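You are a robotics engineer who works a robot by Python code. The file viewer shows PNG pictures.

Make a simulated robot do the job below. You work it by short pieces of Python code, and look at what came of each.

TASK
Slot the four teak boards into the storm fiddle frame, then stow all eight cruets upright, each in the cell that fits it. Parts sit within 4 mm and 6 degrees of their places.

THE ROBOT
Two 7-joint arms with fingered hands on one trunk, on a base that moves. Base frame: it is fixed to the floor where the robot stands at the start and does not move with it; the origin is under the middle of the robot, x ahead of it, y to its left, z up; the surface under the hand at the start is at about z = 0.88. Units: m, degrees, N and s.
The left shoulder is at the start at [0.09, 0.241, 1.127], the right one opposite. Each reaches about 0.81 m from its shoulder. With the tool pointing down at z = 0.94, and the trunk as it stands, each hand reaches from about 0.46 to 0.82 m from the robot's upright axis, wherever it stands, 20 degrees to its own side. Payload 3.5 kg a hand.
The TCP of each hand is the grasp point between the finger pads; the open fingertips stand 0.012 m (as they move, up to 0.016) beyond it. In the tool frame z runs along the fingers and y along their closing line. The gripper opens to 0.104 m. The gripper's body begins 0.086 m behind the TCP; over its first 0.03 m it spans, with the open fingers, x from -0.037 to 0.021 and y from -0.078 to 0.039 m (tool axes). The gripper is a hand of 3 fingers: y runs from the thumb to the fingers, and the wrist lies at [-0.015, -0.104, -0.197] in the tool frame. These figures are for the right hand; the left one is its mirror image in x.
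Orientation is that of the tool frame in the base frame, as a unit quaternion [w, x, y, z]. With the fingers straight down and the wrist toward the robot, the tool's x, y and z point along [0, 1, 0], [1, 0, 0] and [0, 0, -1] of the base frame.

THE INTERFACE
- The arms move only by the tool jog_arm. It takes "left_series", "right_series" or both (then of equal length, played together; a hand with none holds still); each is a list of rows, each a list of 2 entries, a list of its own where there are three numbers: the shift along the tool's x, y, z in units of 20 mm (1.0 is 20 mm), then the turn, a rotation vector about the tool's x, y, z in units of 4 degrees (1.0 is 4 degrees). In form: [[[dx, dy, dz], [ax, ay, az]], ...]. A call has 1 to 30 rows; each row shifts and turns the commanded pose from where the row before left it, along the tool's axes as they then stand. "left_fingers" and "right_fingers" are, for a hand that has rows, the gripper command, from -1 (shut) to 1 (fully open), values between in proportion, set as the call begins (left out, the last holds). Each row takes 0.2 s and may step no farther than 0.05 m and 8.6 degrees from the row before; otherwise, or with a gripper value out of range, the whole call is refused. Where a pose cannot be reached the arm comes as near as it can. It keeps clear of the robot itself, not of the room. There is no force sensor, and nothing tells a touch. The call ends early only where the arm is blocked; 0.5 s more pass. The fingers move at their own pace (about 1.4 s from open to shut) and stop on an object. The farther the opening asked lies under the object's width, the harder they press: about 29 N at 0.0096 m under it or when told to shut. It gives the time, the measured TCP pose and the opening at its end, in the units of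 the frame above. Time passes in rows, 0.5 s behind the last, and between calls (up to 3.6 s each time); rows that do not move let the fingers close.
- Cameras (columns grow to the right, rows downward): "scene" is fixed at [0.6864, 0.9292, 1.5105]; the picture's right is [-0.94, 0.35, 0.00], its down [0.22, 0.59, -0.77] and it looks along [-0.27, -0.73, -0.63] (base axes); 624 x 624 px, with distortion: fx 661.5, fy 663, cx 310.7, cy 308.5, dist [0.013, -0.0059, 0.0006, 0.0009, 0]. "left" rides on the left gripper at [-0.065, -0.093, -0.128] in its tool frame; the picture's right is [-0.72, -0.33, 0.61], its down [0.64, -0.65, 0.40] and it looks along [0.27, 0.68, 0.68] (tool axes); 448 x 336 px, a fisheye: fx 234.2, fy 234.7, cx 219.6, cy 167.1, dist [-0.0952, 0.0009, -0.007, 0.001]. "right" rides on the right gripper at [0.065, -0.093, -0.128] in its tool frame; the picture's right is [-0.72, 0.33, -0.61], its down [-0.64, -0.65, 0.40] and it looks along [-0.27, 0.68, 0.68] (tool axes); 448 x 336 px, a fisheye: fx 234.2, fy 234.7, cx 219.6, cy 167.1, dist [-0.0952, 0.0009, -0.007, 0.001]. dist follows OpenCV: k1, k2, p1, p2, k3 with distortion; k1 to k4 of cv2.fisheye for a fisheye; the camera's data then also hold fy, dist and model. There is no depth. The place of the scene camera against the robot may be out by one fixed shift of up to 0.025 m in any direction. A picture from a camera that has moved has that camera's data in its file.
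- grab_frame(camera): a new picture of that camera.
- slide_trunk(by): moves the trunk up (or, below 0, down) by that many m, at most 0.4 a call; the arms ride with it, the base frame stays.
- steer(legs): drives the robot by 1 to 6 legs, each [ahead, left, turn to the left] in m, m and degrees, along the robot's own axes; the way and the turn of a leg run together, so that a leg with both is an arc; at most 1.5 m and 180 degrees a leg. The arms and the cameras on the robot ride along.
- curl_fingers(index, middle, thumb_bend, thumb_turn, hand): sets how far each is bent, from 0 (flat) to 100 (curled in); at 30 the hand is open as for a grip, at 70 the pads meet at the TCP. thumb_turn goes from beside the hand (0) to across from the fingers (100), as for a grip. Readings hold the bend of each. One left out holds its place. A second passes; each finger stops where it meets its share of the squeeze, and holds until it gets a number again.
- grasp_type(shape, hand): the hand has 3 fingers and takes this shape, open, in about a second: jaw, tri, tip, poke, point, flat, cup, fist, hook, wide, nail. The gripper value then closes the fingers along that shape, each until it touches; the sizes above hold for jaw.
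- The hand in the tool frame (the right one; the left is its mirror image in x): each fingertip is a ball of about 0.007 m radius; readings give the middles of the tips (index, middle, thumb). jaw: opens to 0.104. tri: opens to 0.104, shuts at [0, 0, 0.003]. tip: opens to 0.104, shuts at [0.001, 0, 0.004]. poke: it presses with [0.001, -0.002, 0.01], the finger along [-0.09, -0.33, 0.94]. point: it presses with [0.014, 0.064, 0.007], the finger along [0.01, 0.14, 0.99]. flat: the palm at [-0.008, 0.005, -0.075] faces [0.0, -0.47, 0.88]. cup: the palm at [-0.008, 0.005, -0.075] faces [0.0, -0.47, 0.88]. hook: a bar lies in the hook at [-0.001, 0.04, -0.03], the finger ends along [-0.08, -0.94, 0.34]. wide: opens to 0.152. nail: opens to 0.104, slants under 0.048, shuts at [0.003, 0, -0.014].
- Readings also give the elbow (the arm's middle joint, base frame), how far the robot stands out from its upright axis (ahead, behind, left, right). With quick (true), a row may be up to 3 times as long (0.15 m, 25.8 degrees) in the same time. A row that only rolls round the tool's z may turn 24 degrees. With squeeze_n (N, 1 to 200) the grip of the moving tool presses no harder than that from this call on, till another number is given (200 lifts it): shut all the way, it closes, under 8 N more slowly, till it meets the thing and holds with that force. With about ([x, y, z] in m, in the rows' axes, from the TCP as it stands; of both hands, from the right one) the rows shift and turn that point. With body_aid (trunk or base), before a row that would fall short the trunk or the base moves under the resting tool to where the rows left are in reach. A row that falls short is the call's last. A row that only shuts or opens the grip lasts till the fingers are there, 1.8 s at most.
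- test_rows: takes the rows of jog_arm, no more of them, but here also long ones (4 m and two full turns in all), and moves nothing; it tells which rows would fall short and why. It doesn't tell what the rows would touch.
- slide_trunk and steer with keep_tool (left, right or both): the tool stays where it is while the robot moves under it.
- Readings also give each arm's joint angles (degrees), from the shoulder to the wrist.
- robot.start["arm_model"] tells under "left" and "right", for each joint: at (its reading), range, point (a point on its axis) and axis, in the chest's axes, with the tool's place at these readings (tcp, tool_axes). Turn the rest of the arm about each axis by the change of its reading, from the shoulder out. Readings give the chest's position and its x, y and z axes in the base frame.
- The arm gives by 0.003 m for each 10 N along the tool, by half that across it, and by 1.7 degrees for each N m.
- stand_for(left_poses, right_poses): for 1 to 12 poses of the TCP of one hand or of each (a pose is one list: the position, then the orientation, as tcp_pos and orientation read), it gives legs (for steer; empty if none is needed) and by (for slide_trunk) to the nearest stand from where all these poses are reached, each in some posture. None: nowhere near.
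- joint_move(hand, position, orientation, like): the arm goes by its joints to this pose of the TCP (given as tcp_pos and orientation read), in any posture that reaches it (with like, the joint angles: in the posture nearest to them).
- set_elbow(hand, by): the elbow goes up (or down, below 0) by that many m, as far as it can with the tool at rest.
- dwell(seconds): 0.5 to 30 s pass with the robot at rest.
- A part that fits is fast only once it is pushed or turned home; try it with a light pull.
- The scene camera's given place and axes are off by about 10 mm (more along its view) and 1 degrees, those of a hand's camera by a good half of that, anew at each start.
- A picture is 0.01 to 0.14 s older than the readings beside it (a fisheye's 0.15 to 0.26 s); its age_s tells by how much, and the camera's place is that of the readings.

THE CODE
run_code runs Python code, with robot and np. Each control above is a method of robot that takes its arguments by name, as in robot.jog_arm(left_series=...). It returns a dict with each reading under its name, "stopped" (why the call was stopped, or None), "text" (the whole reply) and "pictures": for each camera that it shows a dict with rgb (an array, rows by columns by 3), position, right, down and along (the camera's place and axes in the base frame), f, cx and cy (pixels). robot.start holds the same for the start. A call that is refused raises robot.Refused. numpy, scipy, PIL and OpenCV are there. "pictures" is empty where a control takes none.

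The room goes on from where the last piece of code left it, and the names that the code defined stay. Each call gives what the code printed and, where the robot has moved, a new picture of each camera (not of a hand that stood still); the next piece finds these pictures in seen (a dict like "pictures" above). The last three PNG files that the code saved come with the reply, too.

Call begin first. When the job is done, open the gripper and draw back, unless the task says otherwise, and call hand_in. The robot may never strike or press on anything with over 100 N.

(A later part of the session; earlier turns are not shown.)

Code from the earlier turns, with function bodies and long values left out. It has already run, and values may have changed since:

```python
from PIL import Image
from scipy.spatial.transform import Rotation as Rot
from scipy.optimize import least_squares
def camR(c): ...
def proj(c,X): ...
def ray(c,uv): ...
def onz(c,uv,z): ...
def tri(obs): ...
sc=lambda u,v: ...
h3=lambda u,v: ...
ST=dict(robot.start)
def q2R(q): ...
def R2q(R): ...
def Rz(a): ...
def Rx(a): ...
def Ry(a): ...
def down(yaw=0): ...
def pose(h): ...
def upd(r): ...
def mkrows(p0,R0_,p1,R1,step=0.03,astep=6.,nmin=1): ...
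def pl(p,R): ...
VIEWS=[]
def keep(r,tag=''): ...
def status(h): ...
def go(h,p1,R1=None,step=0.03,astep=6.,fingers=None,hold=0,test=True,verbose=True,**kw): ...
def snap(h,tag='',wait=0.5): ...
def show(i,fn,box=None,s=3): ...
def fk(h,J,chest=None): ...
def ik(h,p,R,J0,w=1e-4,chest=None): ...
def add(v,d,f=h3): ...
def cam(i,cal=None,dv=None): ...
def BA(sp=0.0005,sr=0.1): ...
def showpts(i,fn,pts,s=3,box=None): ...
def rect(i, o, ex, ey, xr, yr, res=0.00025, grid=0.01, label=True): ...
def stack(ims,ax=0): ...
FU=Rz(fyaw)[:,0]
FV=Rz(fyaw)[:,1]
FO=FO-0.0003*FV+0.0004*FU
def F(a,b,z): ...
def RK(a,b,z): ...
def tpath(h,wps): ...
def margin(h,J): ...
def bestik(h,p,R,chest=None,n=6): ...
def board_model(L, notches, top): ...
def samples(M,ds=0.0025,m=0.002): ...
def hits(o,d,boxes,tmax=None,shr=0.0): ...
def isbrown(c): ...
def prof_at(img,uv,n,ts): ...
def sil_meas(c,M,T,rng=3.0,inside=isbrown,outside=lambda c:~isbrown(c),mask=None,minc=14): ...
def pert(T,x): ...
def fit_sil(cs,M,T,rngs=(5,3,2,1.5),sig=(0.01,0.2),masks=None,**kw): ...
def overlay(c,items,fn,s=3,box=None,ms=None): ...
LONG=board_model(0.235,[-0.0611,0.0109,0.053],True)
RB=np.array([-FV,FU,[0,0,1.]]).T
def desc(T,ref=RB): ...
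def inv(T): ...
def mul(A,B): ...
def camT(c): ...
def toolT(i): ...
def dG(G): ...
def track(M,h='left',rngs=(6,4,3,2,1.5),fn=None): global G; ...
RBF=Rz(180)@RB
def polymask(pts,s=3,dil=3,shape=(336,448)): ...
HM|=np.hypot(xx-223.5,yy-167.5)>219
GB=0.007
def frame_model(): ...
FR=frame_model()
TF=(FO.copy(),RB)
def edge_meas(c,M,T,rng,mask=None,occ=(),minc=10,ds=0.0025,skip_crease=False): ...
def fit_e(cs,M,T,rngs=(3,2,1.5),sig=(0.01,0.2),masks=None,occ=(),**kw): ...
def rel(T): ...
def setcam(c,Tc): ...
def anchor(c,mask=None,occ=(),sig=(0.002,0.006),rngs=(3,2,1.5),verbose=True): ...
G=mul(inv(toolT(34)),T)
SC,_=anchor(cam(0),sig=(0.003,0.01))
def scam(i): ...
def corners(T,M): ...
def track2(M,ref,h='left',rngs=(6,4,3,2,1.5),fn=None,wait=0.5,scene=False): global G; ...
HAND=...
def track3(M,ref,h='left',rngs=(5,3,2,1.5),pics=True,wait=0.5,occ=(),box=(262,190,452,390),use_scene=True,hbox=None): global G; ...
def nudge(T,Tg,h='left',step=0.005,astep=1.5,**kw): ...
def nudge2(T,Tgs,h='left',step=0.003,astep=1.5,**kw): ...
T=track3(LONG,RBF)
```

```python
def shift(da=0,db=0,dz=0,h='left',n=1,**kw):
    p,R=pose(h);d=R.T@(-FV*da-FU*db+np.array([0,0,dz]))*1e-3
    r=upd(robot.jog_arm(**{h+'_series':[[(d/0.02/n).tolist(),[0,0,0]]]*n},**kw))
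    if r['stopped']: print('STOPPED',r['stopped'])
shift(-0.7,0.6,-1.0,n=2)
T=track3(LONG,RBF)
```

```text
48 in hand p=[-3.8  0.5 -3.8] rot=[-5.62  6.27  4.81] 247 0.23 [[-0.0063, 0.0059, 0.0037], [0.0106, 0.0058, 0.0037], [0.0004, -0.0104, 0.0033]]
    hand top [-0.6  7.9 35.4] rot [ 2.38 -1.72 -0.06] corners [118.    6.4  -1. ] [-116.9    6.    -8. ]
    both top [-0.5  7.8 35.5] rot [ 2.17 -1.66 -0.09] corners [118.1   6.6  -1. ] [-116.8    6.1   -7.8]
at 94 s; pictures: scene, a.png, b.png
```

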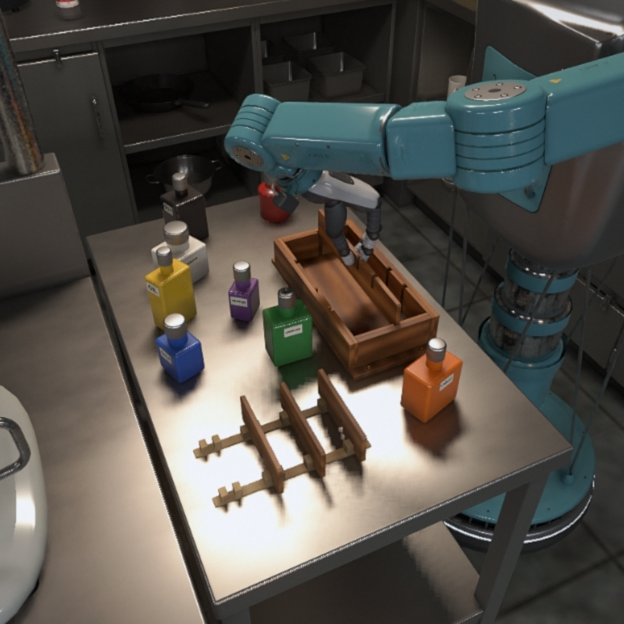

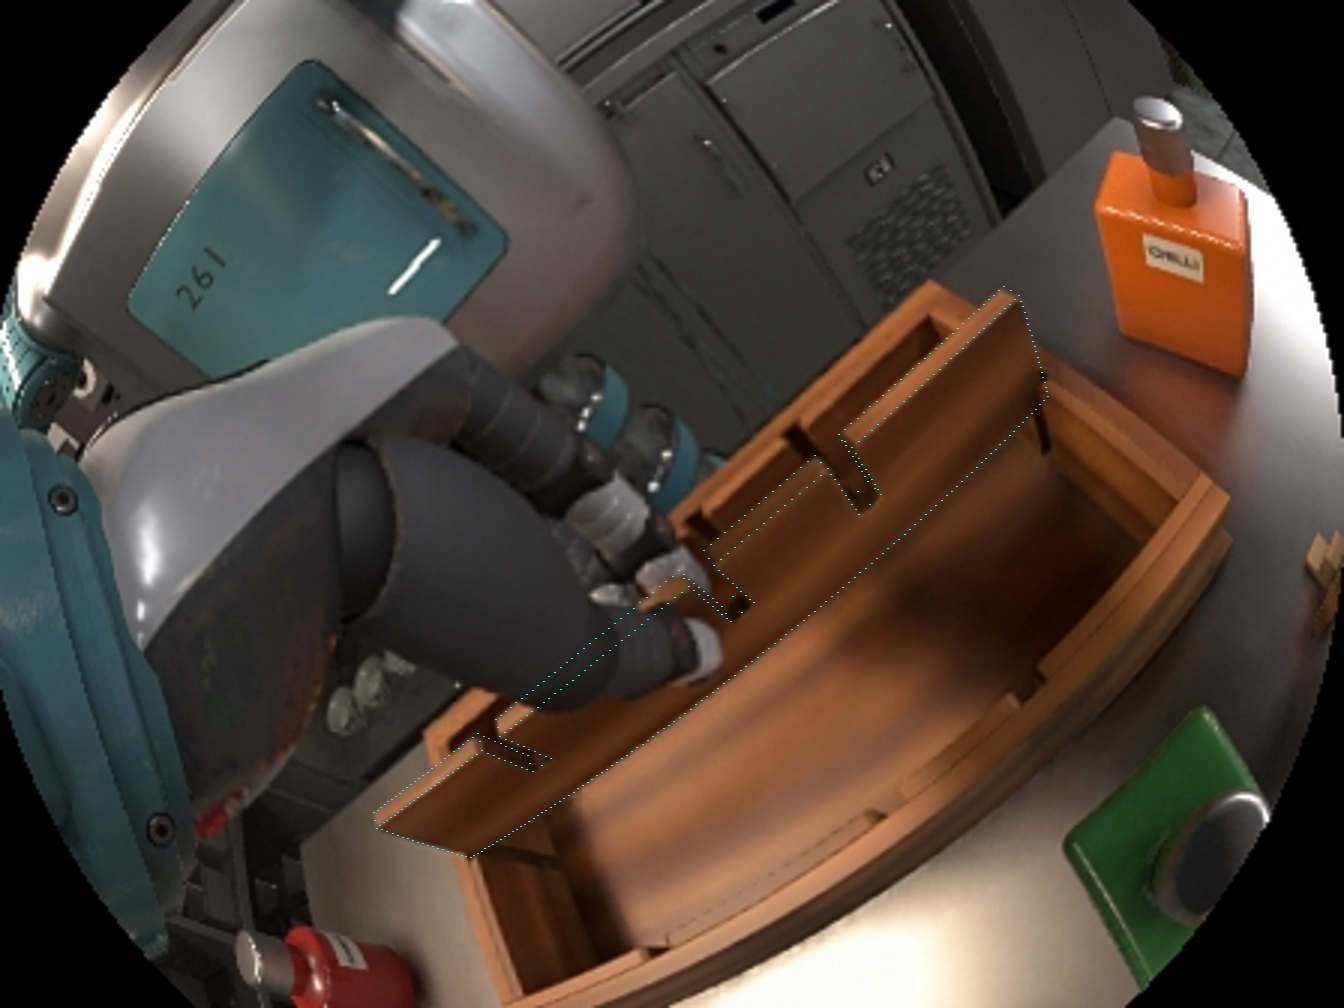

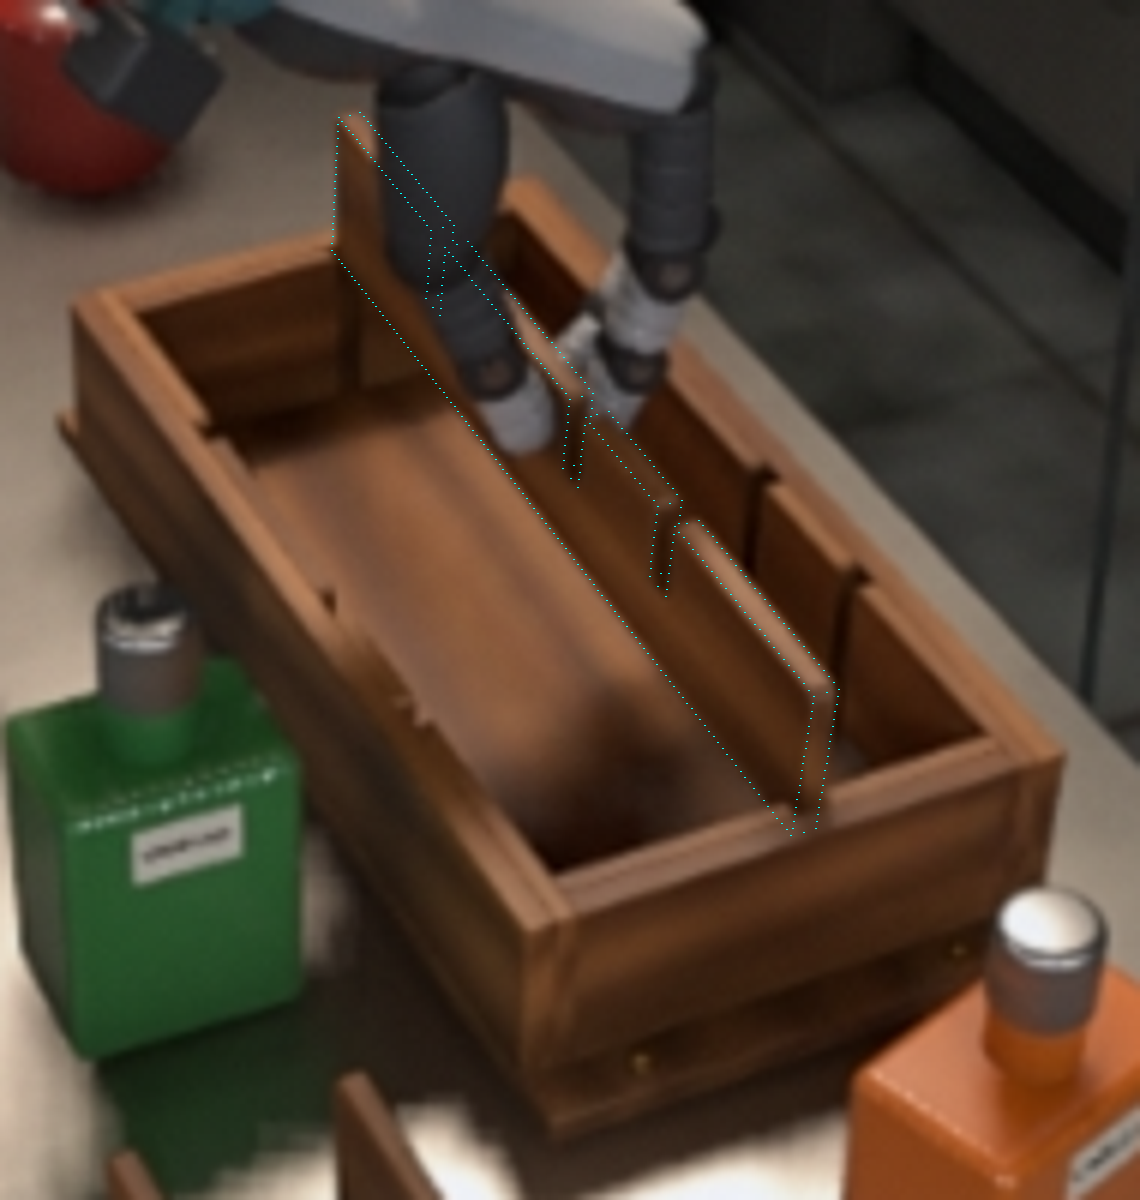

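```python
def zoom(c,X,r=16,s=16):
    u,v=proj(c,X)[0].round().astype(int);box=(u-r,v-r,u+r,v+r)
    return Image.fromarray(c['rgb']).crop(box).resize((2*r*s,)*2,Image.BICUBIC).point(lambda x:min(255,int(255*(x/200)**0.8)))
Xr,Xl=F(0.118,GB,FO[2]),F(-0.118,GB,FO[2])
stack([stack([zoom(cam(48),Xr),zoom(cam(48),Xl)],1),stack([zoom(scam(49),Xr),zoom(scam(49),Xl)],1)]).save('a.png')
stack([stack([zoom(cam(42),Xr),zoom(cam(44),Xr)],1),stack([zoom(scam(0),Xr),zoom(scam(0),Xl)],1)]).save('b.png')
ims=[]
for v in (5,6,4,29):
    c,_=anchor(cam(v),HM)
    ims.append(stack([rect(c,FO,-FV,-FU,(s*0.118-0.012,s*0.118+0.012-1e-6),(-.005,.019-1e-6),res=0.0001,grid=0.004) for s in(-1,1)],1))
stack([stack(ims[:2]),stack(ims[2:])],1).save('c.png')
```

```text
frame seen at [-0.2  0.6  1. ] [0.45 0.16 0.19] 522 0.11
  frame seen at [ 0.3 -0.1  0.2] [ 0.11 -0.07  0.1 ] 505 0.09
  frame seen at [-1.   0.1  0.2] [ 1.12  0.07 -0.16] 542 0.13
  frame seen at [-0.7 -1.   0.1] [-0.49 -0.46  0.05] 356 0.11
at 94 s; pictures: a.png, b.png, c.png
```

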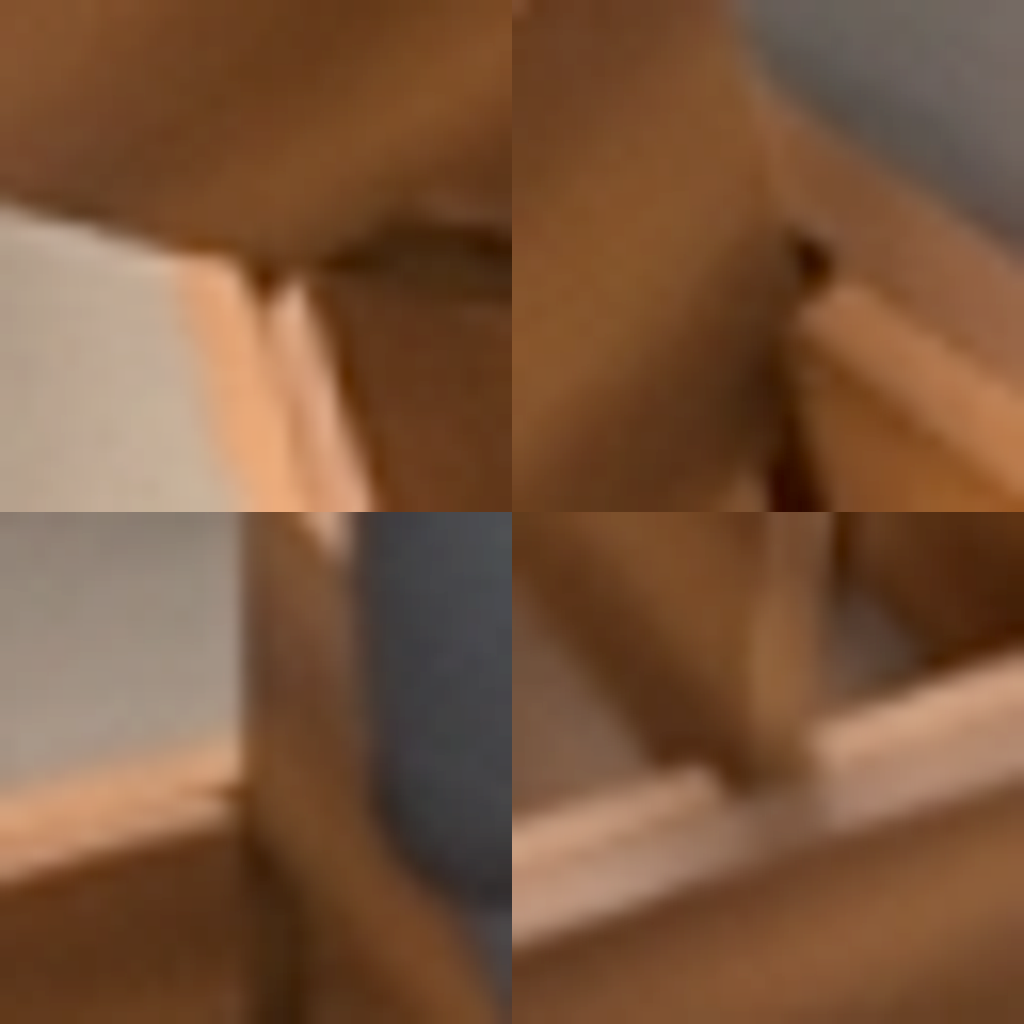

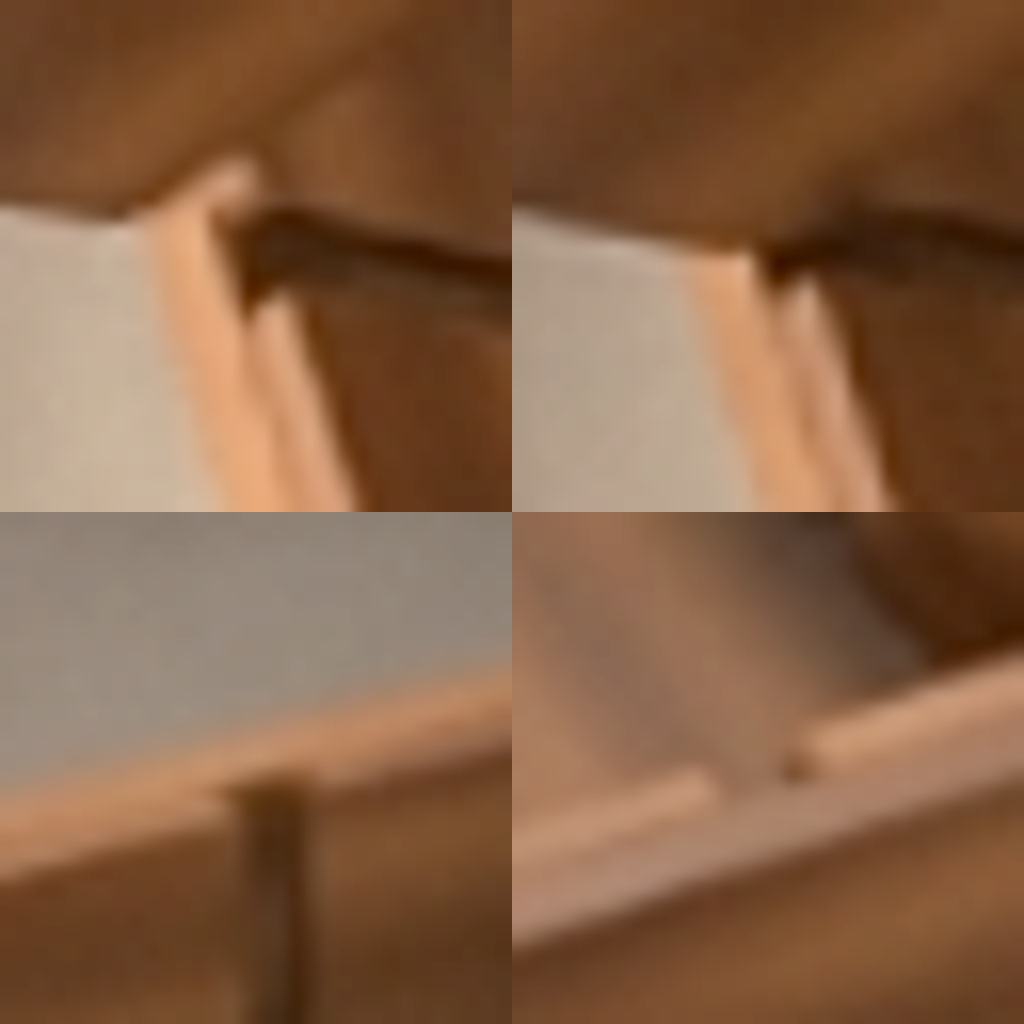

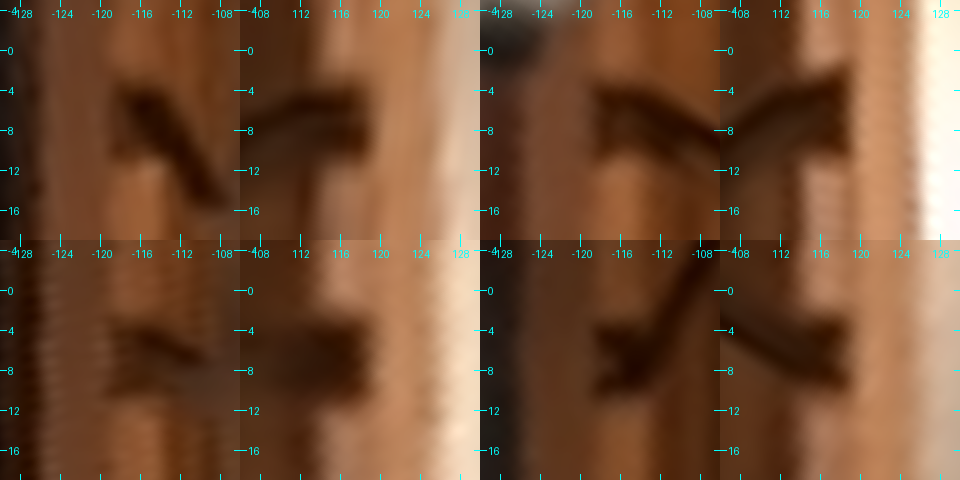

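```python
shift(0.3,-0.7,3.2,n=2)
T=track3(LONG,RBF,pics=False)
```

```text
50 in hand p=[-3.6  0.2 -3.7] rot=[-3.36  5.31  4.54] 246 0.2 [[-0.0063, 0.0059, 0.0037], [0.0106, 0.0058, 0.0037], [0.0004, -0.0104, 0.0033]]
    hand top [-1.   6.6 38.6] rot [ 0.12 -0.8  -0.12] corners [117.1   6.8   0.2] [-117.9    6.2   -3.1]
    both top [-0.7  6.3 38.8] rot [-0.04 -0.6  -0.3 ] corners [117.2   7.    0. ] [-117.8    5.8   -2.4]
at 95 s; pictures: scene, left
```

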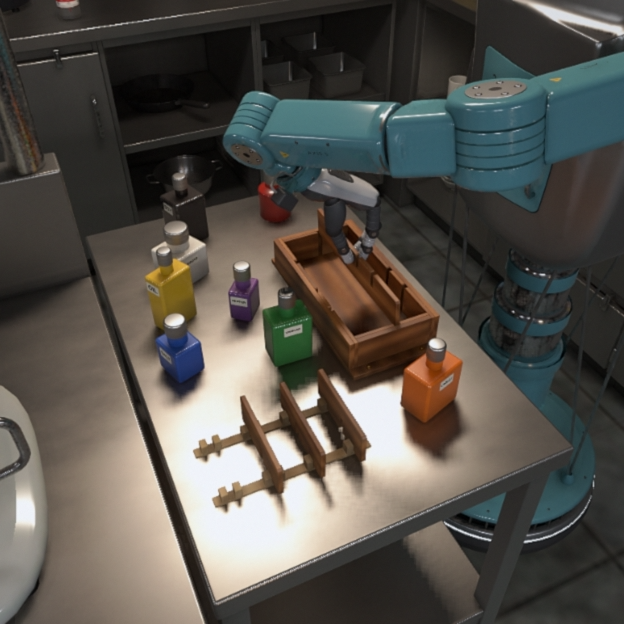

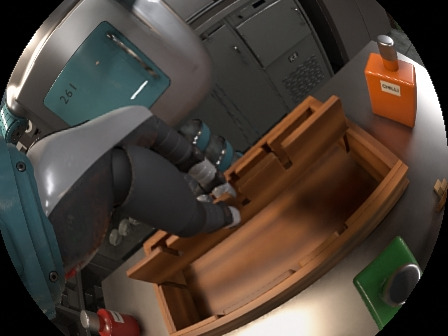

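```python
shift(0,0,-5,n=3)
T=track3(LONG,RBF)
```

```text
52 in hand p=[-3.6  0.2 -3.8] rot=[-3.36  5.22  4.63] 240 0.21 [[-0.0063, 0.0059, 0.0037], [0.0106, 0.0058, 0.0037], [0.0004, -0.0104, 0.0033]]
    hand top [-1.2  6.3 33.2] rot [ 0.08 -0.79  0.  ] corners [116.8   6.2  -5.2] [-118.1    6.2   -8.4]
    both top [-0.9  6.1 33.4] rot [-0.13 -0.53 -0.2 ] corners [116.9   6.6  -5.5] [-118.1    5.8   -7.7]
at 97 s; pictures: scene, left, a.png, b.png
```

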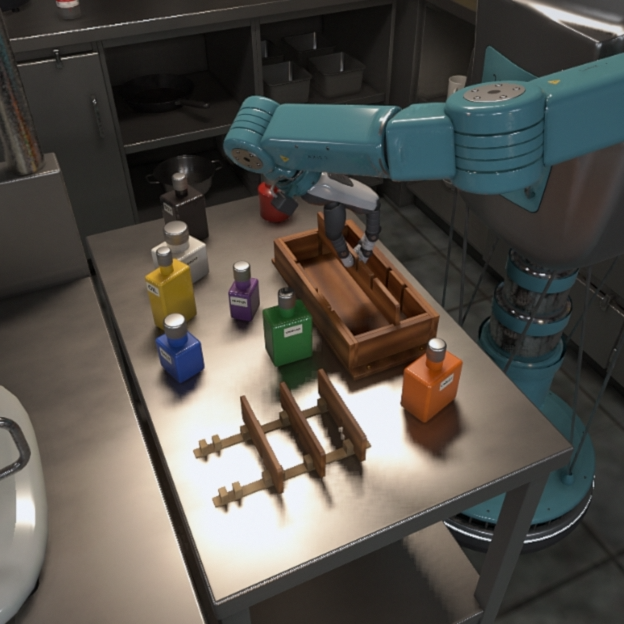

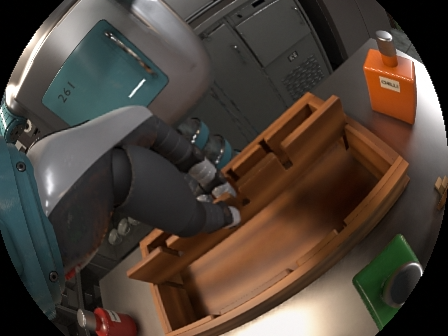

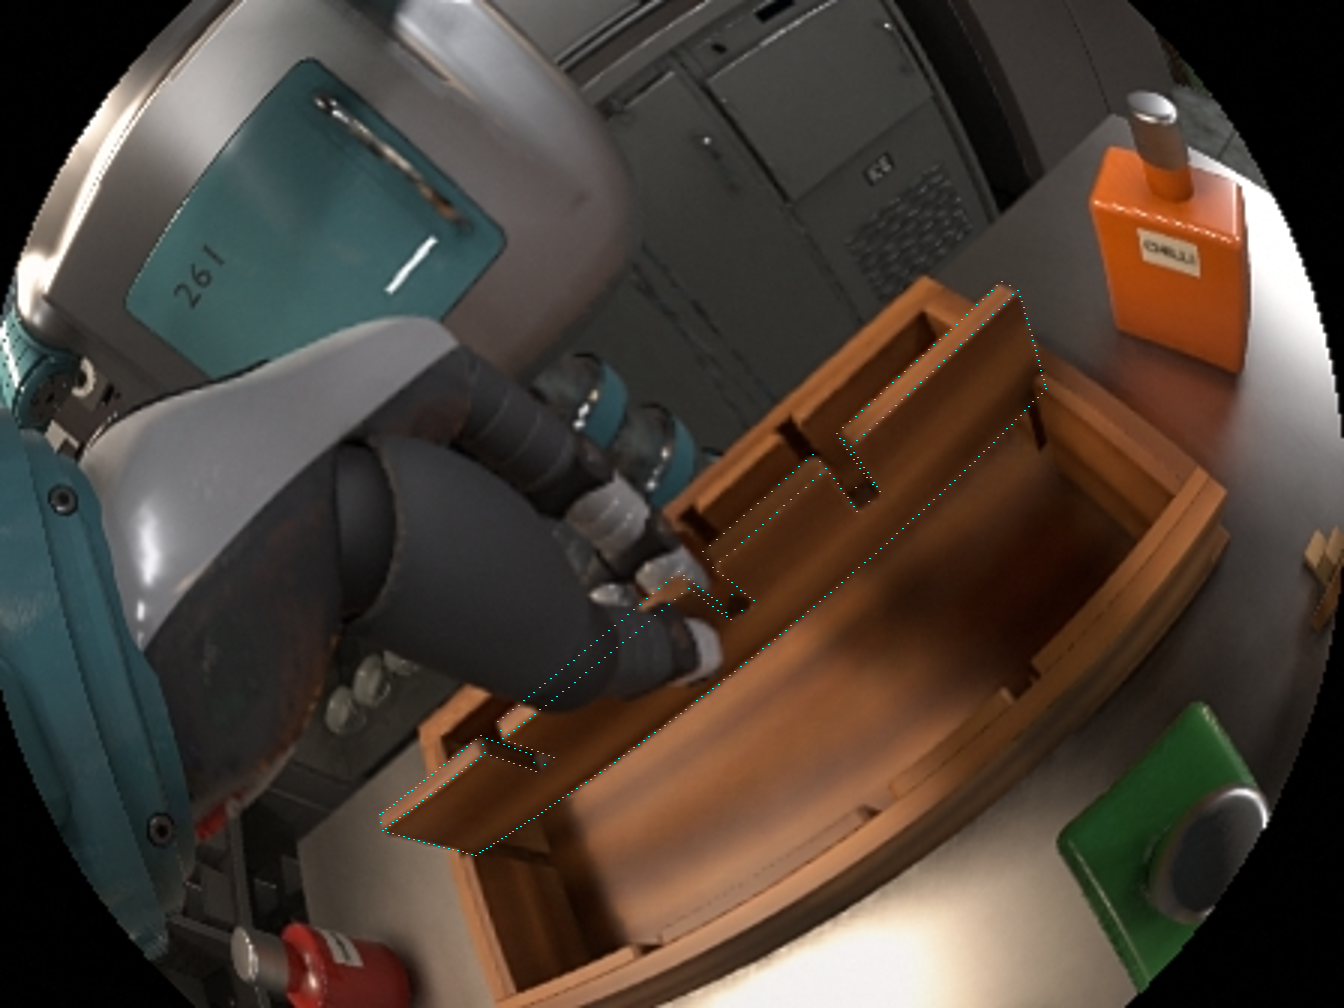

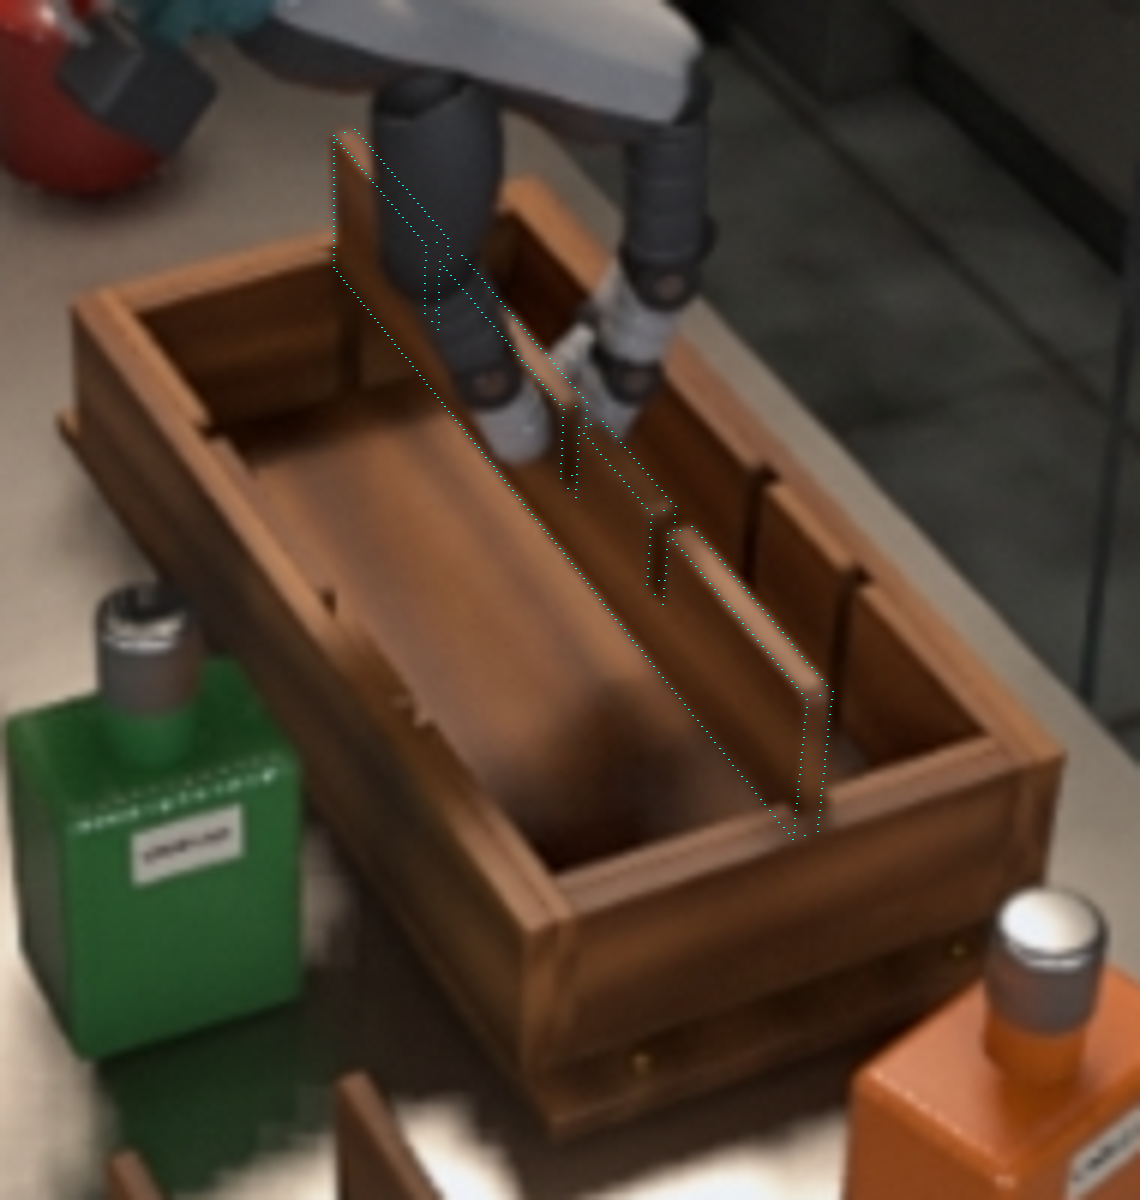

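```python
def onplane(c,uv,o,n):
    r=ray(c,uv);return c['position']+r*((np.array(o)-c['position'])@n)/(r@n)
s6=lambda u,v:(262+(u+.5)/6-.5,190+(v+.5)/6-.5)
for nm,uv in dict(pip=(668,285),dip=(633,380),pipout=(700,285),dipout=(662,385),low=(622,430)).items():
    print(nm,rel((onplane(SC,s6(*uv),F(-0.008,0,0),FV),None)).round(0))
nudge2(T,[(F(-0.0004,GB-0.0003,FO[2]+z),RBF) for z in (0.030,0.018)])
T=track3(LONG,RBF,pics=False)
```

```text
pip [-8. 29. 60.]
dip [-8. 21. 36.]
pipout [-8. 37. 57.]
dipout [-8. 29. 32.]
low [-8. 19. 22.]
54 in hand p=[-4.4  0.3 -3.7] rot=[-4.49  7.93  4.8 ] 241 0.17 [[-0.0063, 0.0059, 0.0037], [0.0106, 0.0058, 0.0037], [-0.0007, -0.0103, 0.004]]
    hand top [-1.   6.9 18.7] rot [ 1.2  -2.58 -0.12] corners [118.2   6.4 -16. ] [-116.5    5.7  -26.5]
    both top [-0.8  7.1 18.4] rot [ 1.13 -2.69 -0.05] corners [118.5   6.4 -16. ] [-116.3    6.1  -27. ]
at 99 s; pictures: scene, left
```

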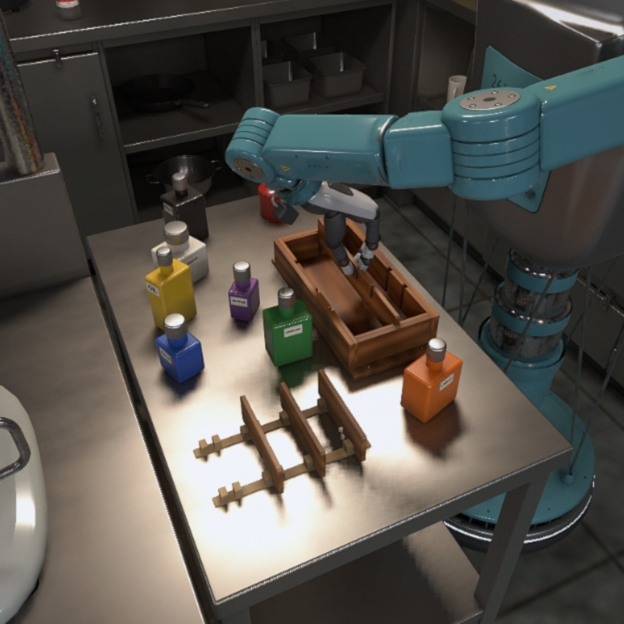

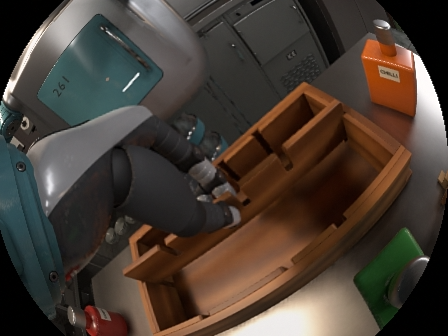

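```python
nudge2(T,[(F(-0.0008,GB-0.0003,FO[2]+z),RBF) for z in (0.0175,0.013)],astep=0.7)
T=track3(LONG,RBF)
```

```text
56 in hand p=[-3.6  0.9 -3.6] rot=[-7.17  6.7   5.07] 230 0.18 [[-0.0063, 0.0059, 0.0037], [0.0106, 0.0058, 0.0037], [-0.0002, -0.0102, 0.0033]]
    hand top [ 0.1  8.3 12.7] rot [3.11 1.22 0.02] corners [116.7   6.  -29.7] [-118.2    6.2  -24.7]
    both top [ 0.1  8.1 12.8] rot [ 2.84  1.22 -0.02] corners [116.7   6.1 -29.7] [-118.2    6.2  -24.7]
at 101 s; pictures: scene, left, a.png, b.png
```

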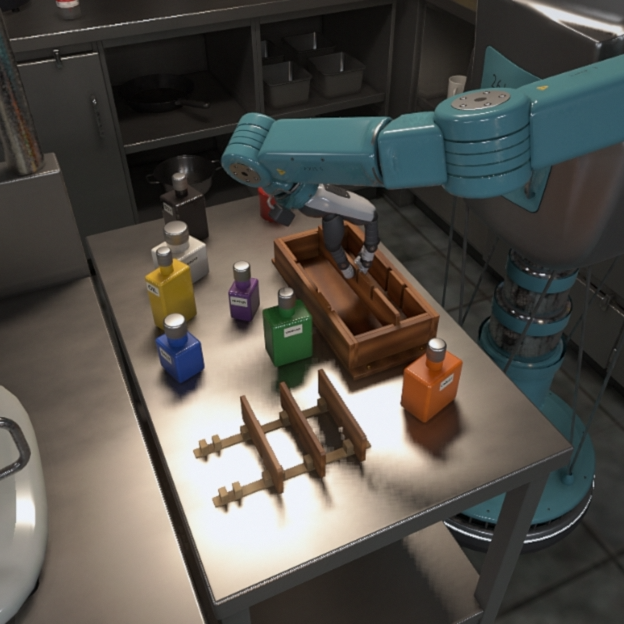

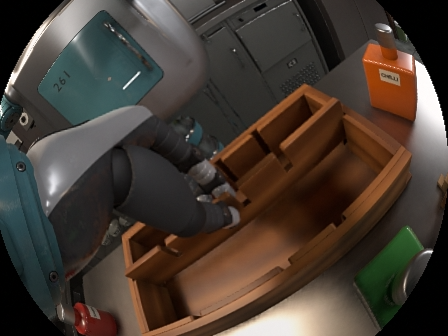

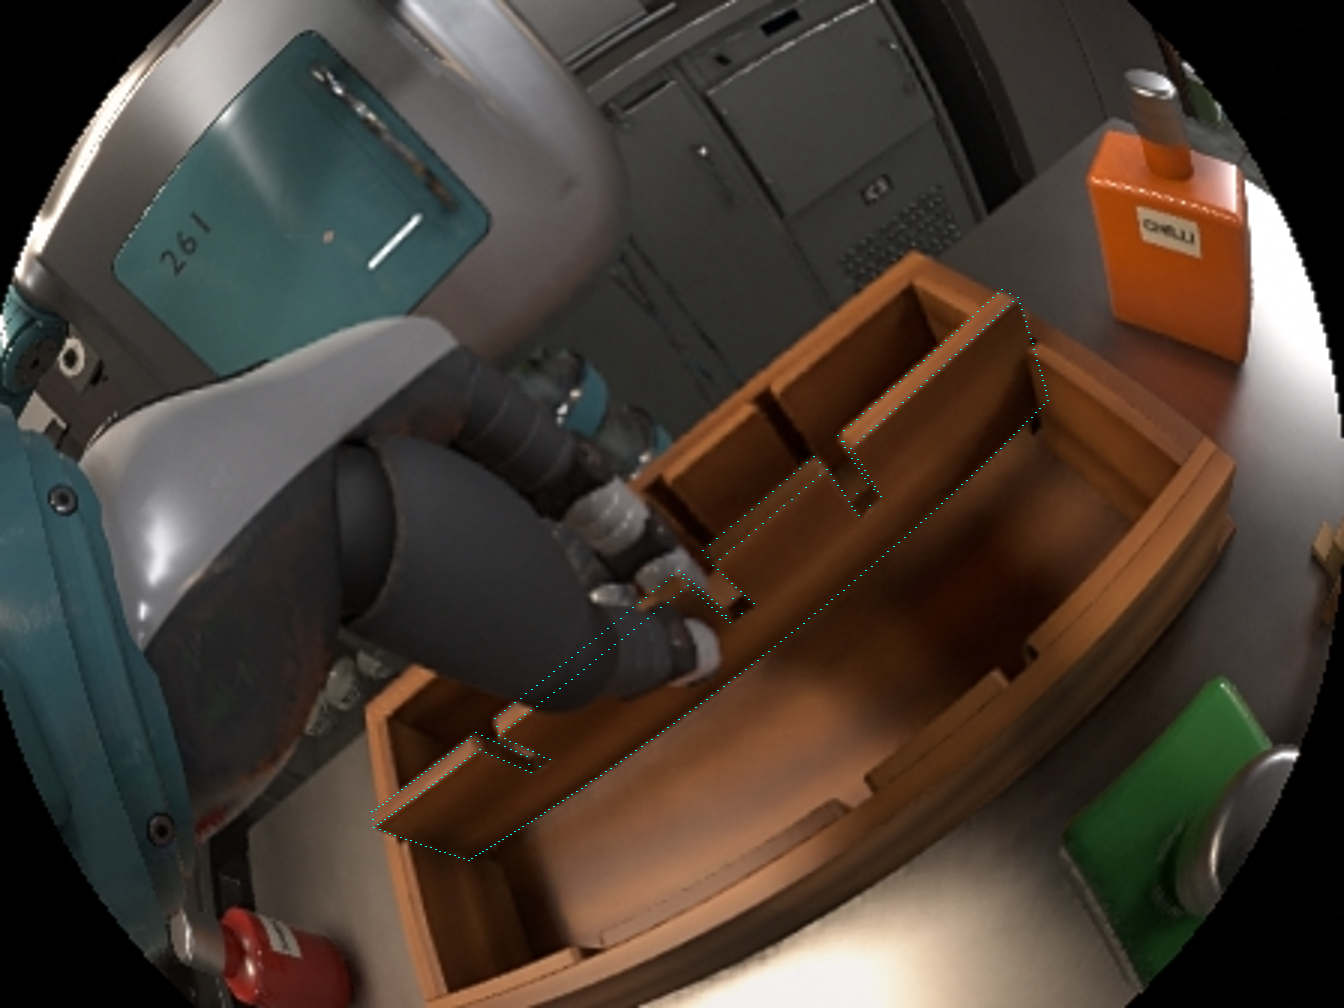

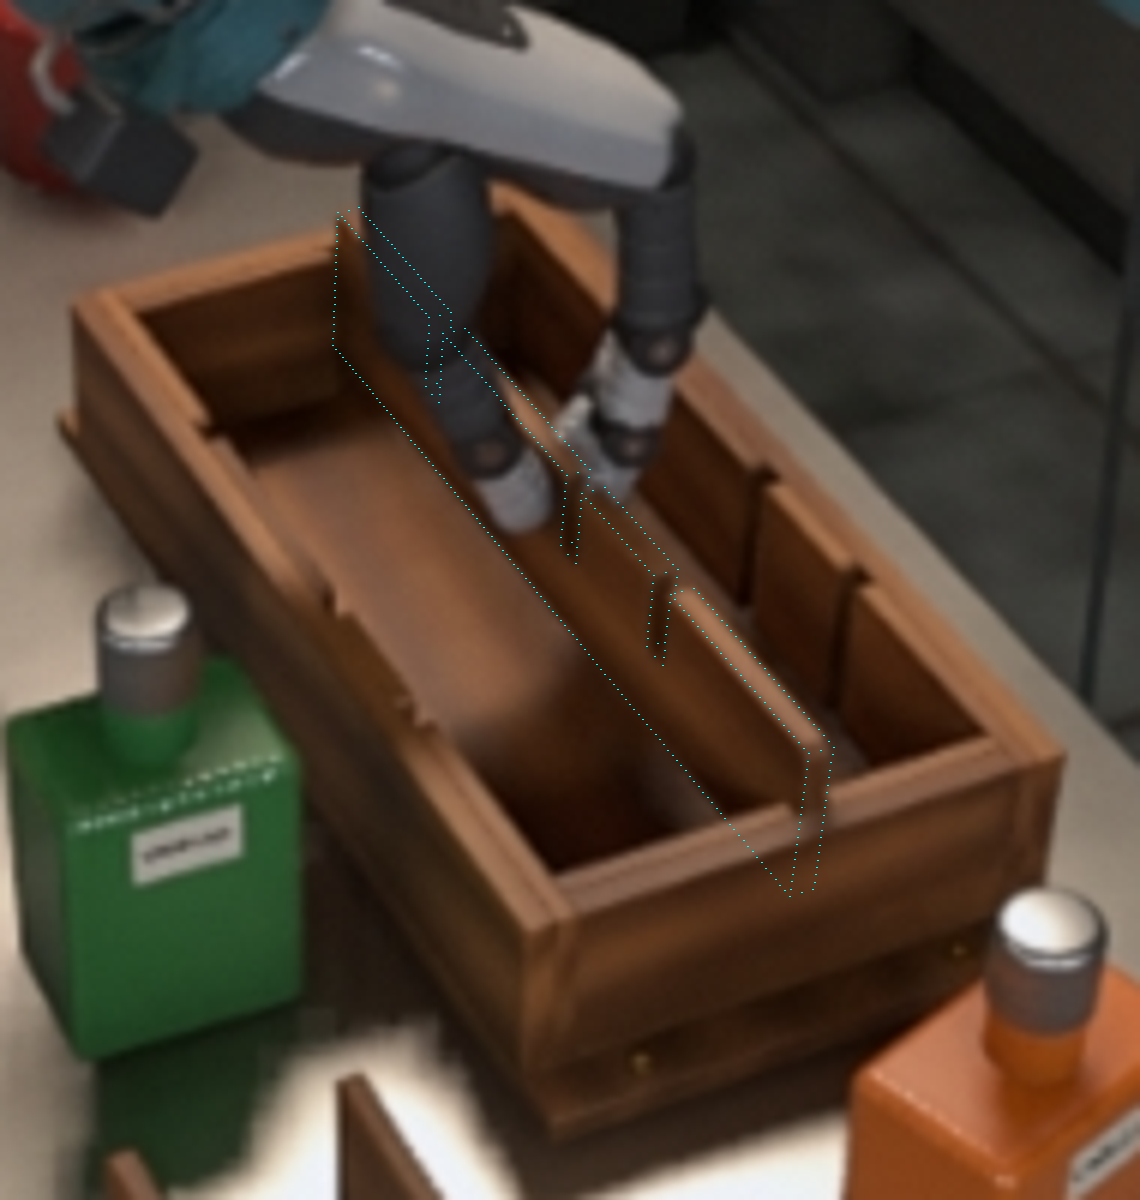

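```python
shift(-0.2,-1.2,-3,n=2)
shift(0,0,-8.5,n=4)
T=track3(LONG,RBF,pics=False)
```

```text
58 in hand p=[-3.4  1.5 -3.9] rot=[-7.71  5.98  4.85] 229 0.22 [[-0.0063, 0.0059, 0.0037], [0.0106, 0.0058, 0.0037], [-0.0003, -0.0095, 0.0038]]
    hand top [0.6 7.6 2.1] rot [ 3.46  1.92 -0.32] corners [116.7   5.7 -41.8] [-118.2    4.6  -33.9]
    both top [0.5 7.4 2.2] rot [ 3.29  1.86 -0.31] corners [116.7   5.6 -41.6] [-118.2    4.5  -33.9]
at 103 s; pictures: scene, left
```

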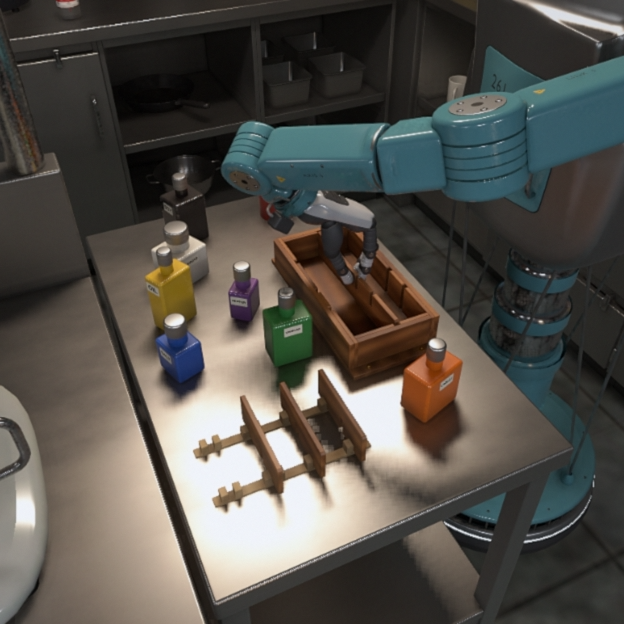

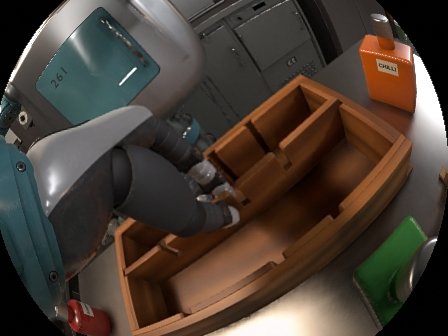

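```python
def grip(f,h='left',n=3,**kw):
    r=upd(robot.jog_arm(**{h+'_series':[[[0,0,0],[0,0,0]]]*n,h+'_fingers':f},**kw));print(ST[h+'_grip_width'],ST[h+'_fingertips'],ST[h+'_bend'])
grip(-0.6)
shift(0,0,30,n=4);shift(0,0,60,n=4)
i=snap('left');c,_=anchor(cam(i),HM,[(LONG,(F(0,GB,FO[2]),RBF))])
TL,info,ms=fit_e([c],LONG,(F(0,GB,FO[2]),RBF),masks=[HM],occ=[(FR,TF)],rngs=(3,2,1.5));print(rel(TL),corners(TL,LONG),info)
show(i,'a.png');j=snap('scene');show(j,'b.png',(262,190,452,390),6)
```

```text
0.0218 [[-0.0061, 0.017, 0.0041], [0.0112, 0.0168, 0.0046], [-0.0001, -0.0185, 0.0026]] [62.0, 62.0, 62.0, 100.0]
  frame seen at [0.4 0.1 1.6] [-0.39  0.2  -0.06] 436 0.12
[-0.1821  7.942  -2.4684] [array([117.3,   6.6, -42.6]), array([-117.7,    6.2,  -42.3])] {'n': 283, 'med': 0.12, 'sd': array([0.35, 0.13, 0.67, 0.48, 0.15, 0.24])}
at 109 s; pictures: scene, left, a.png, b.png
```

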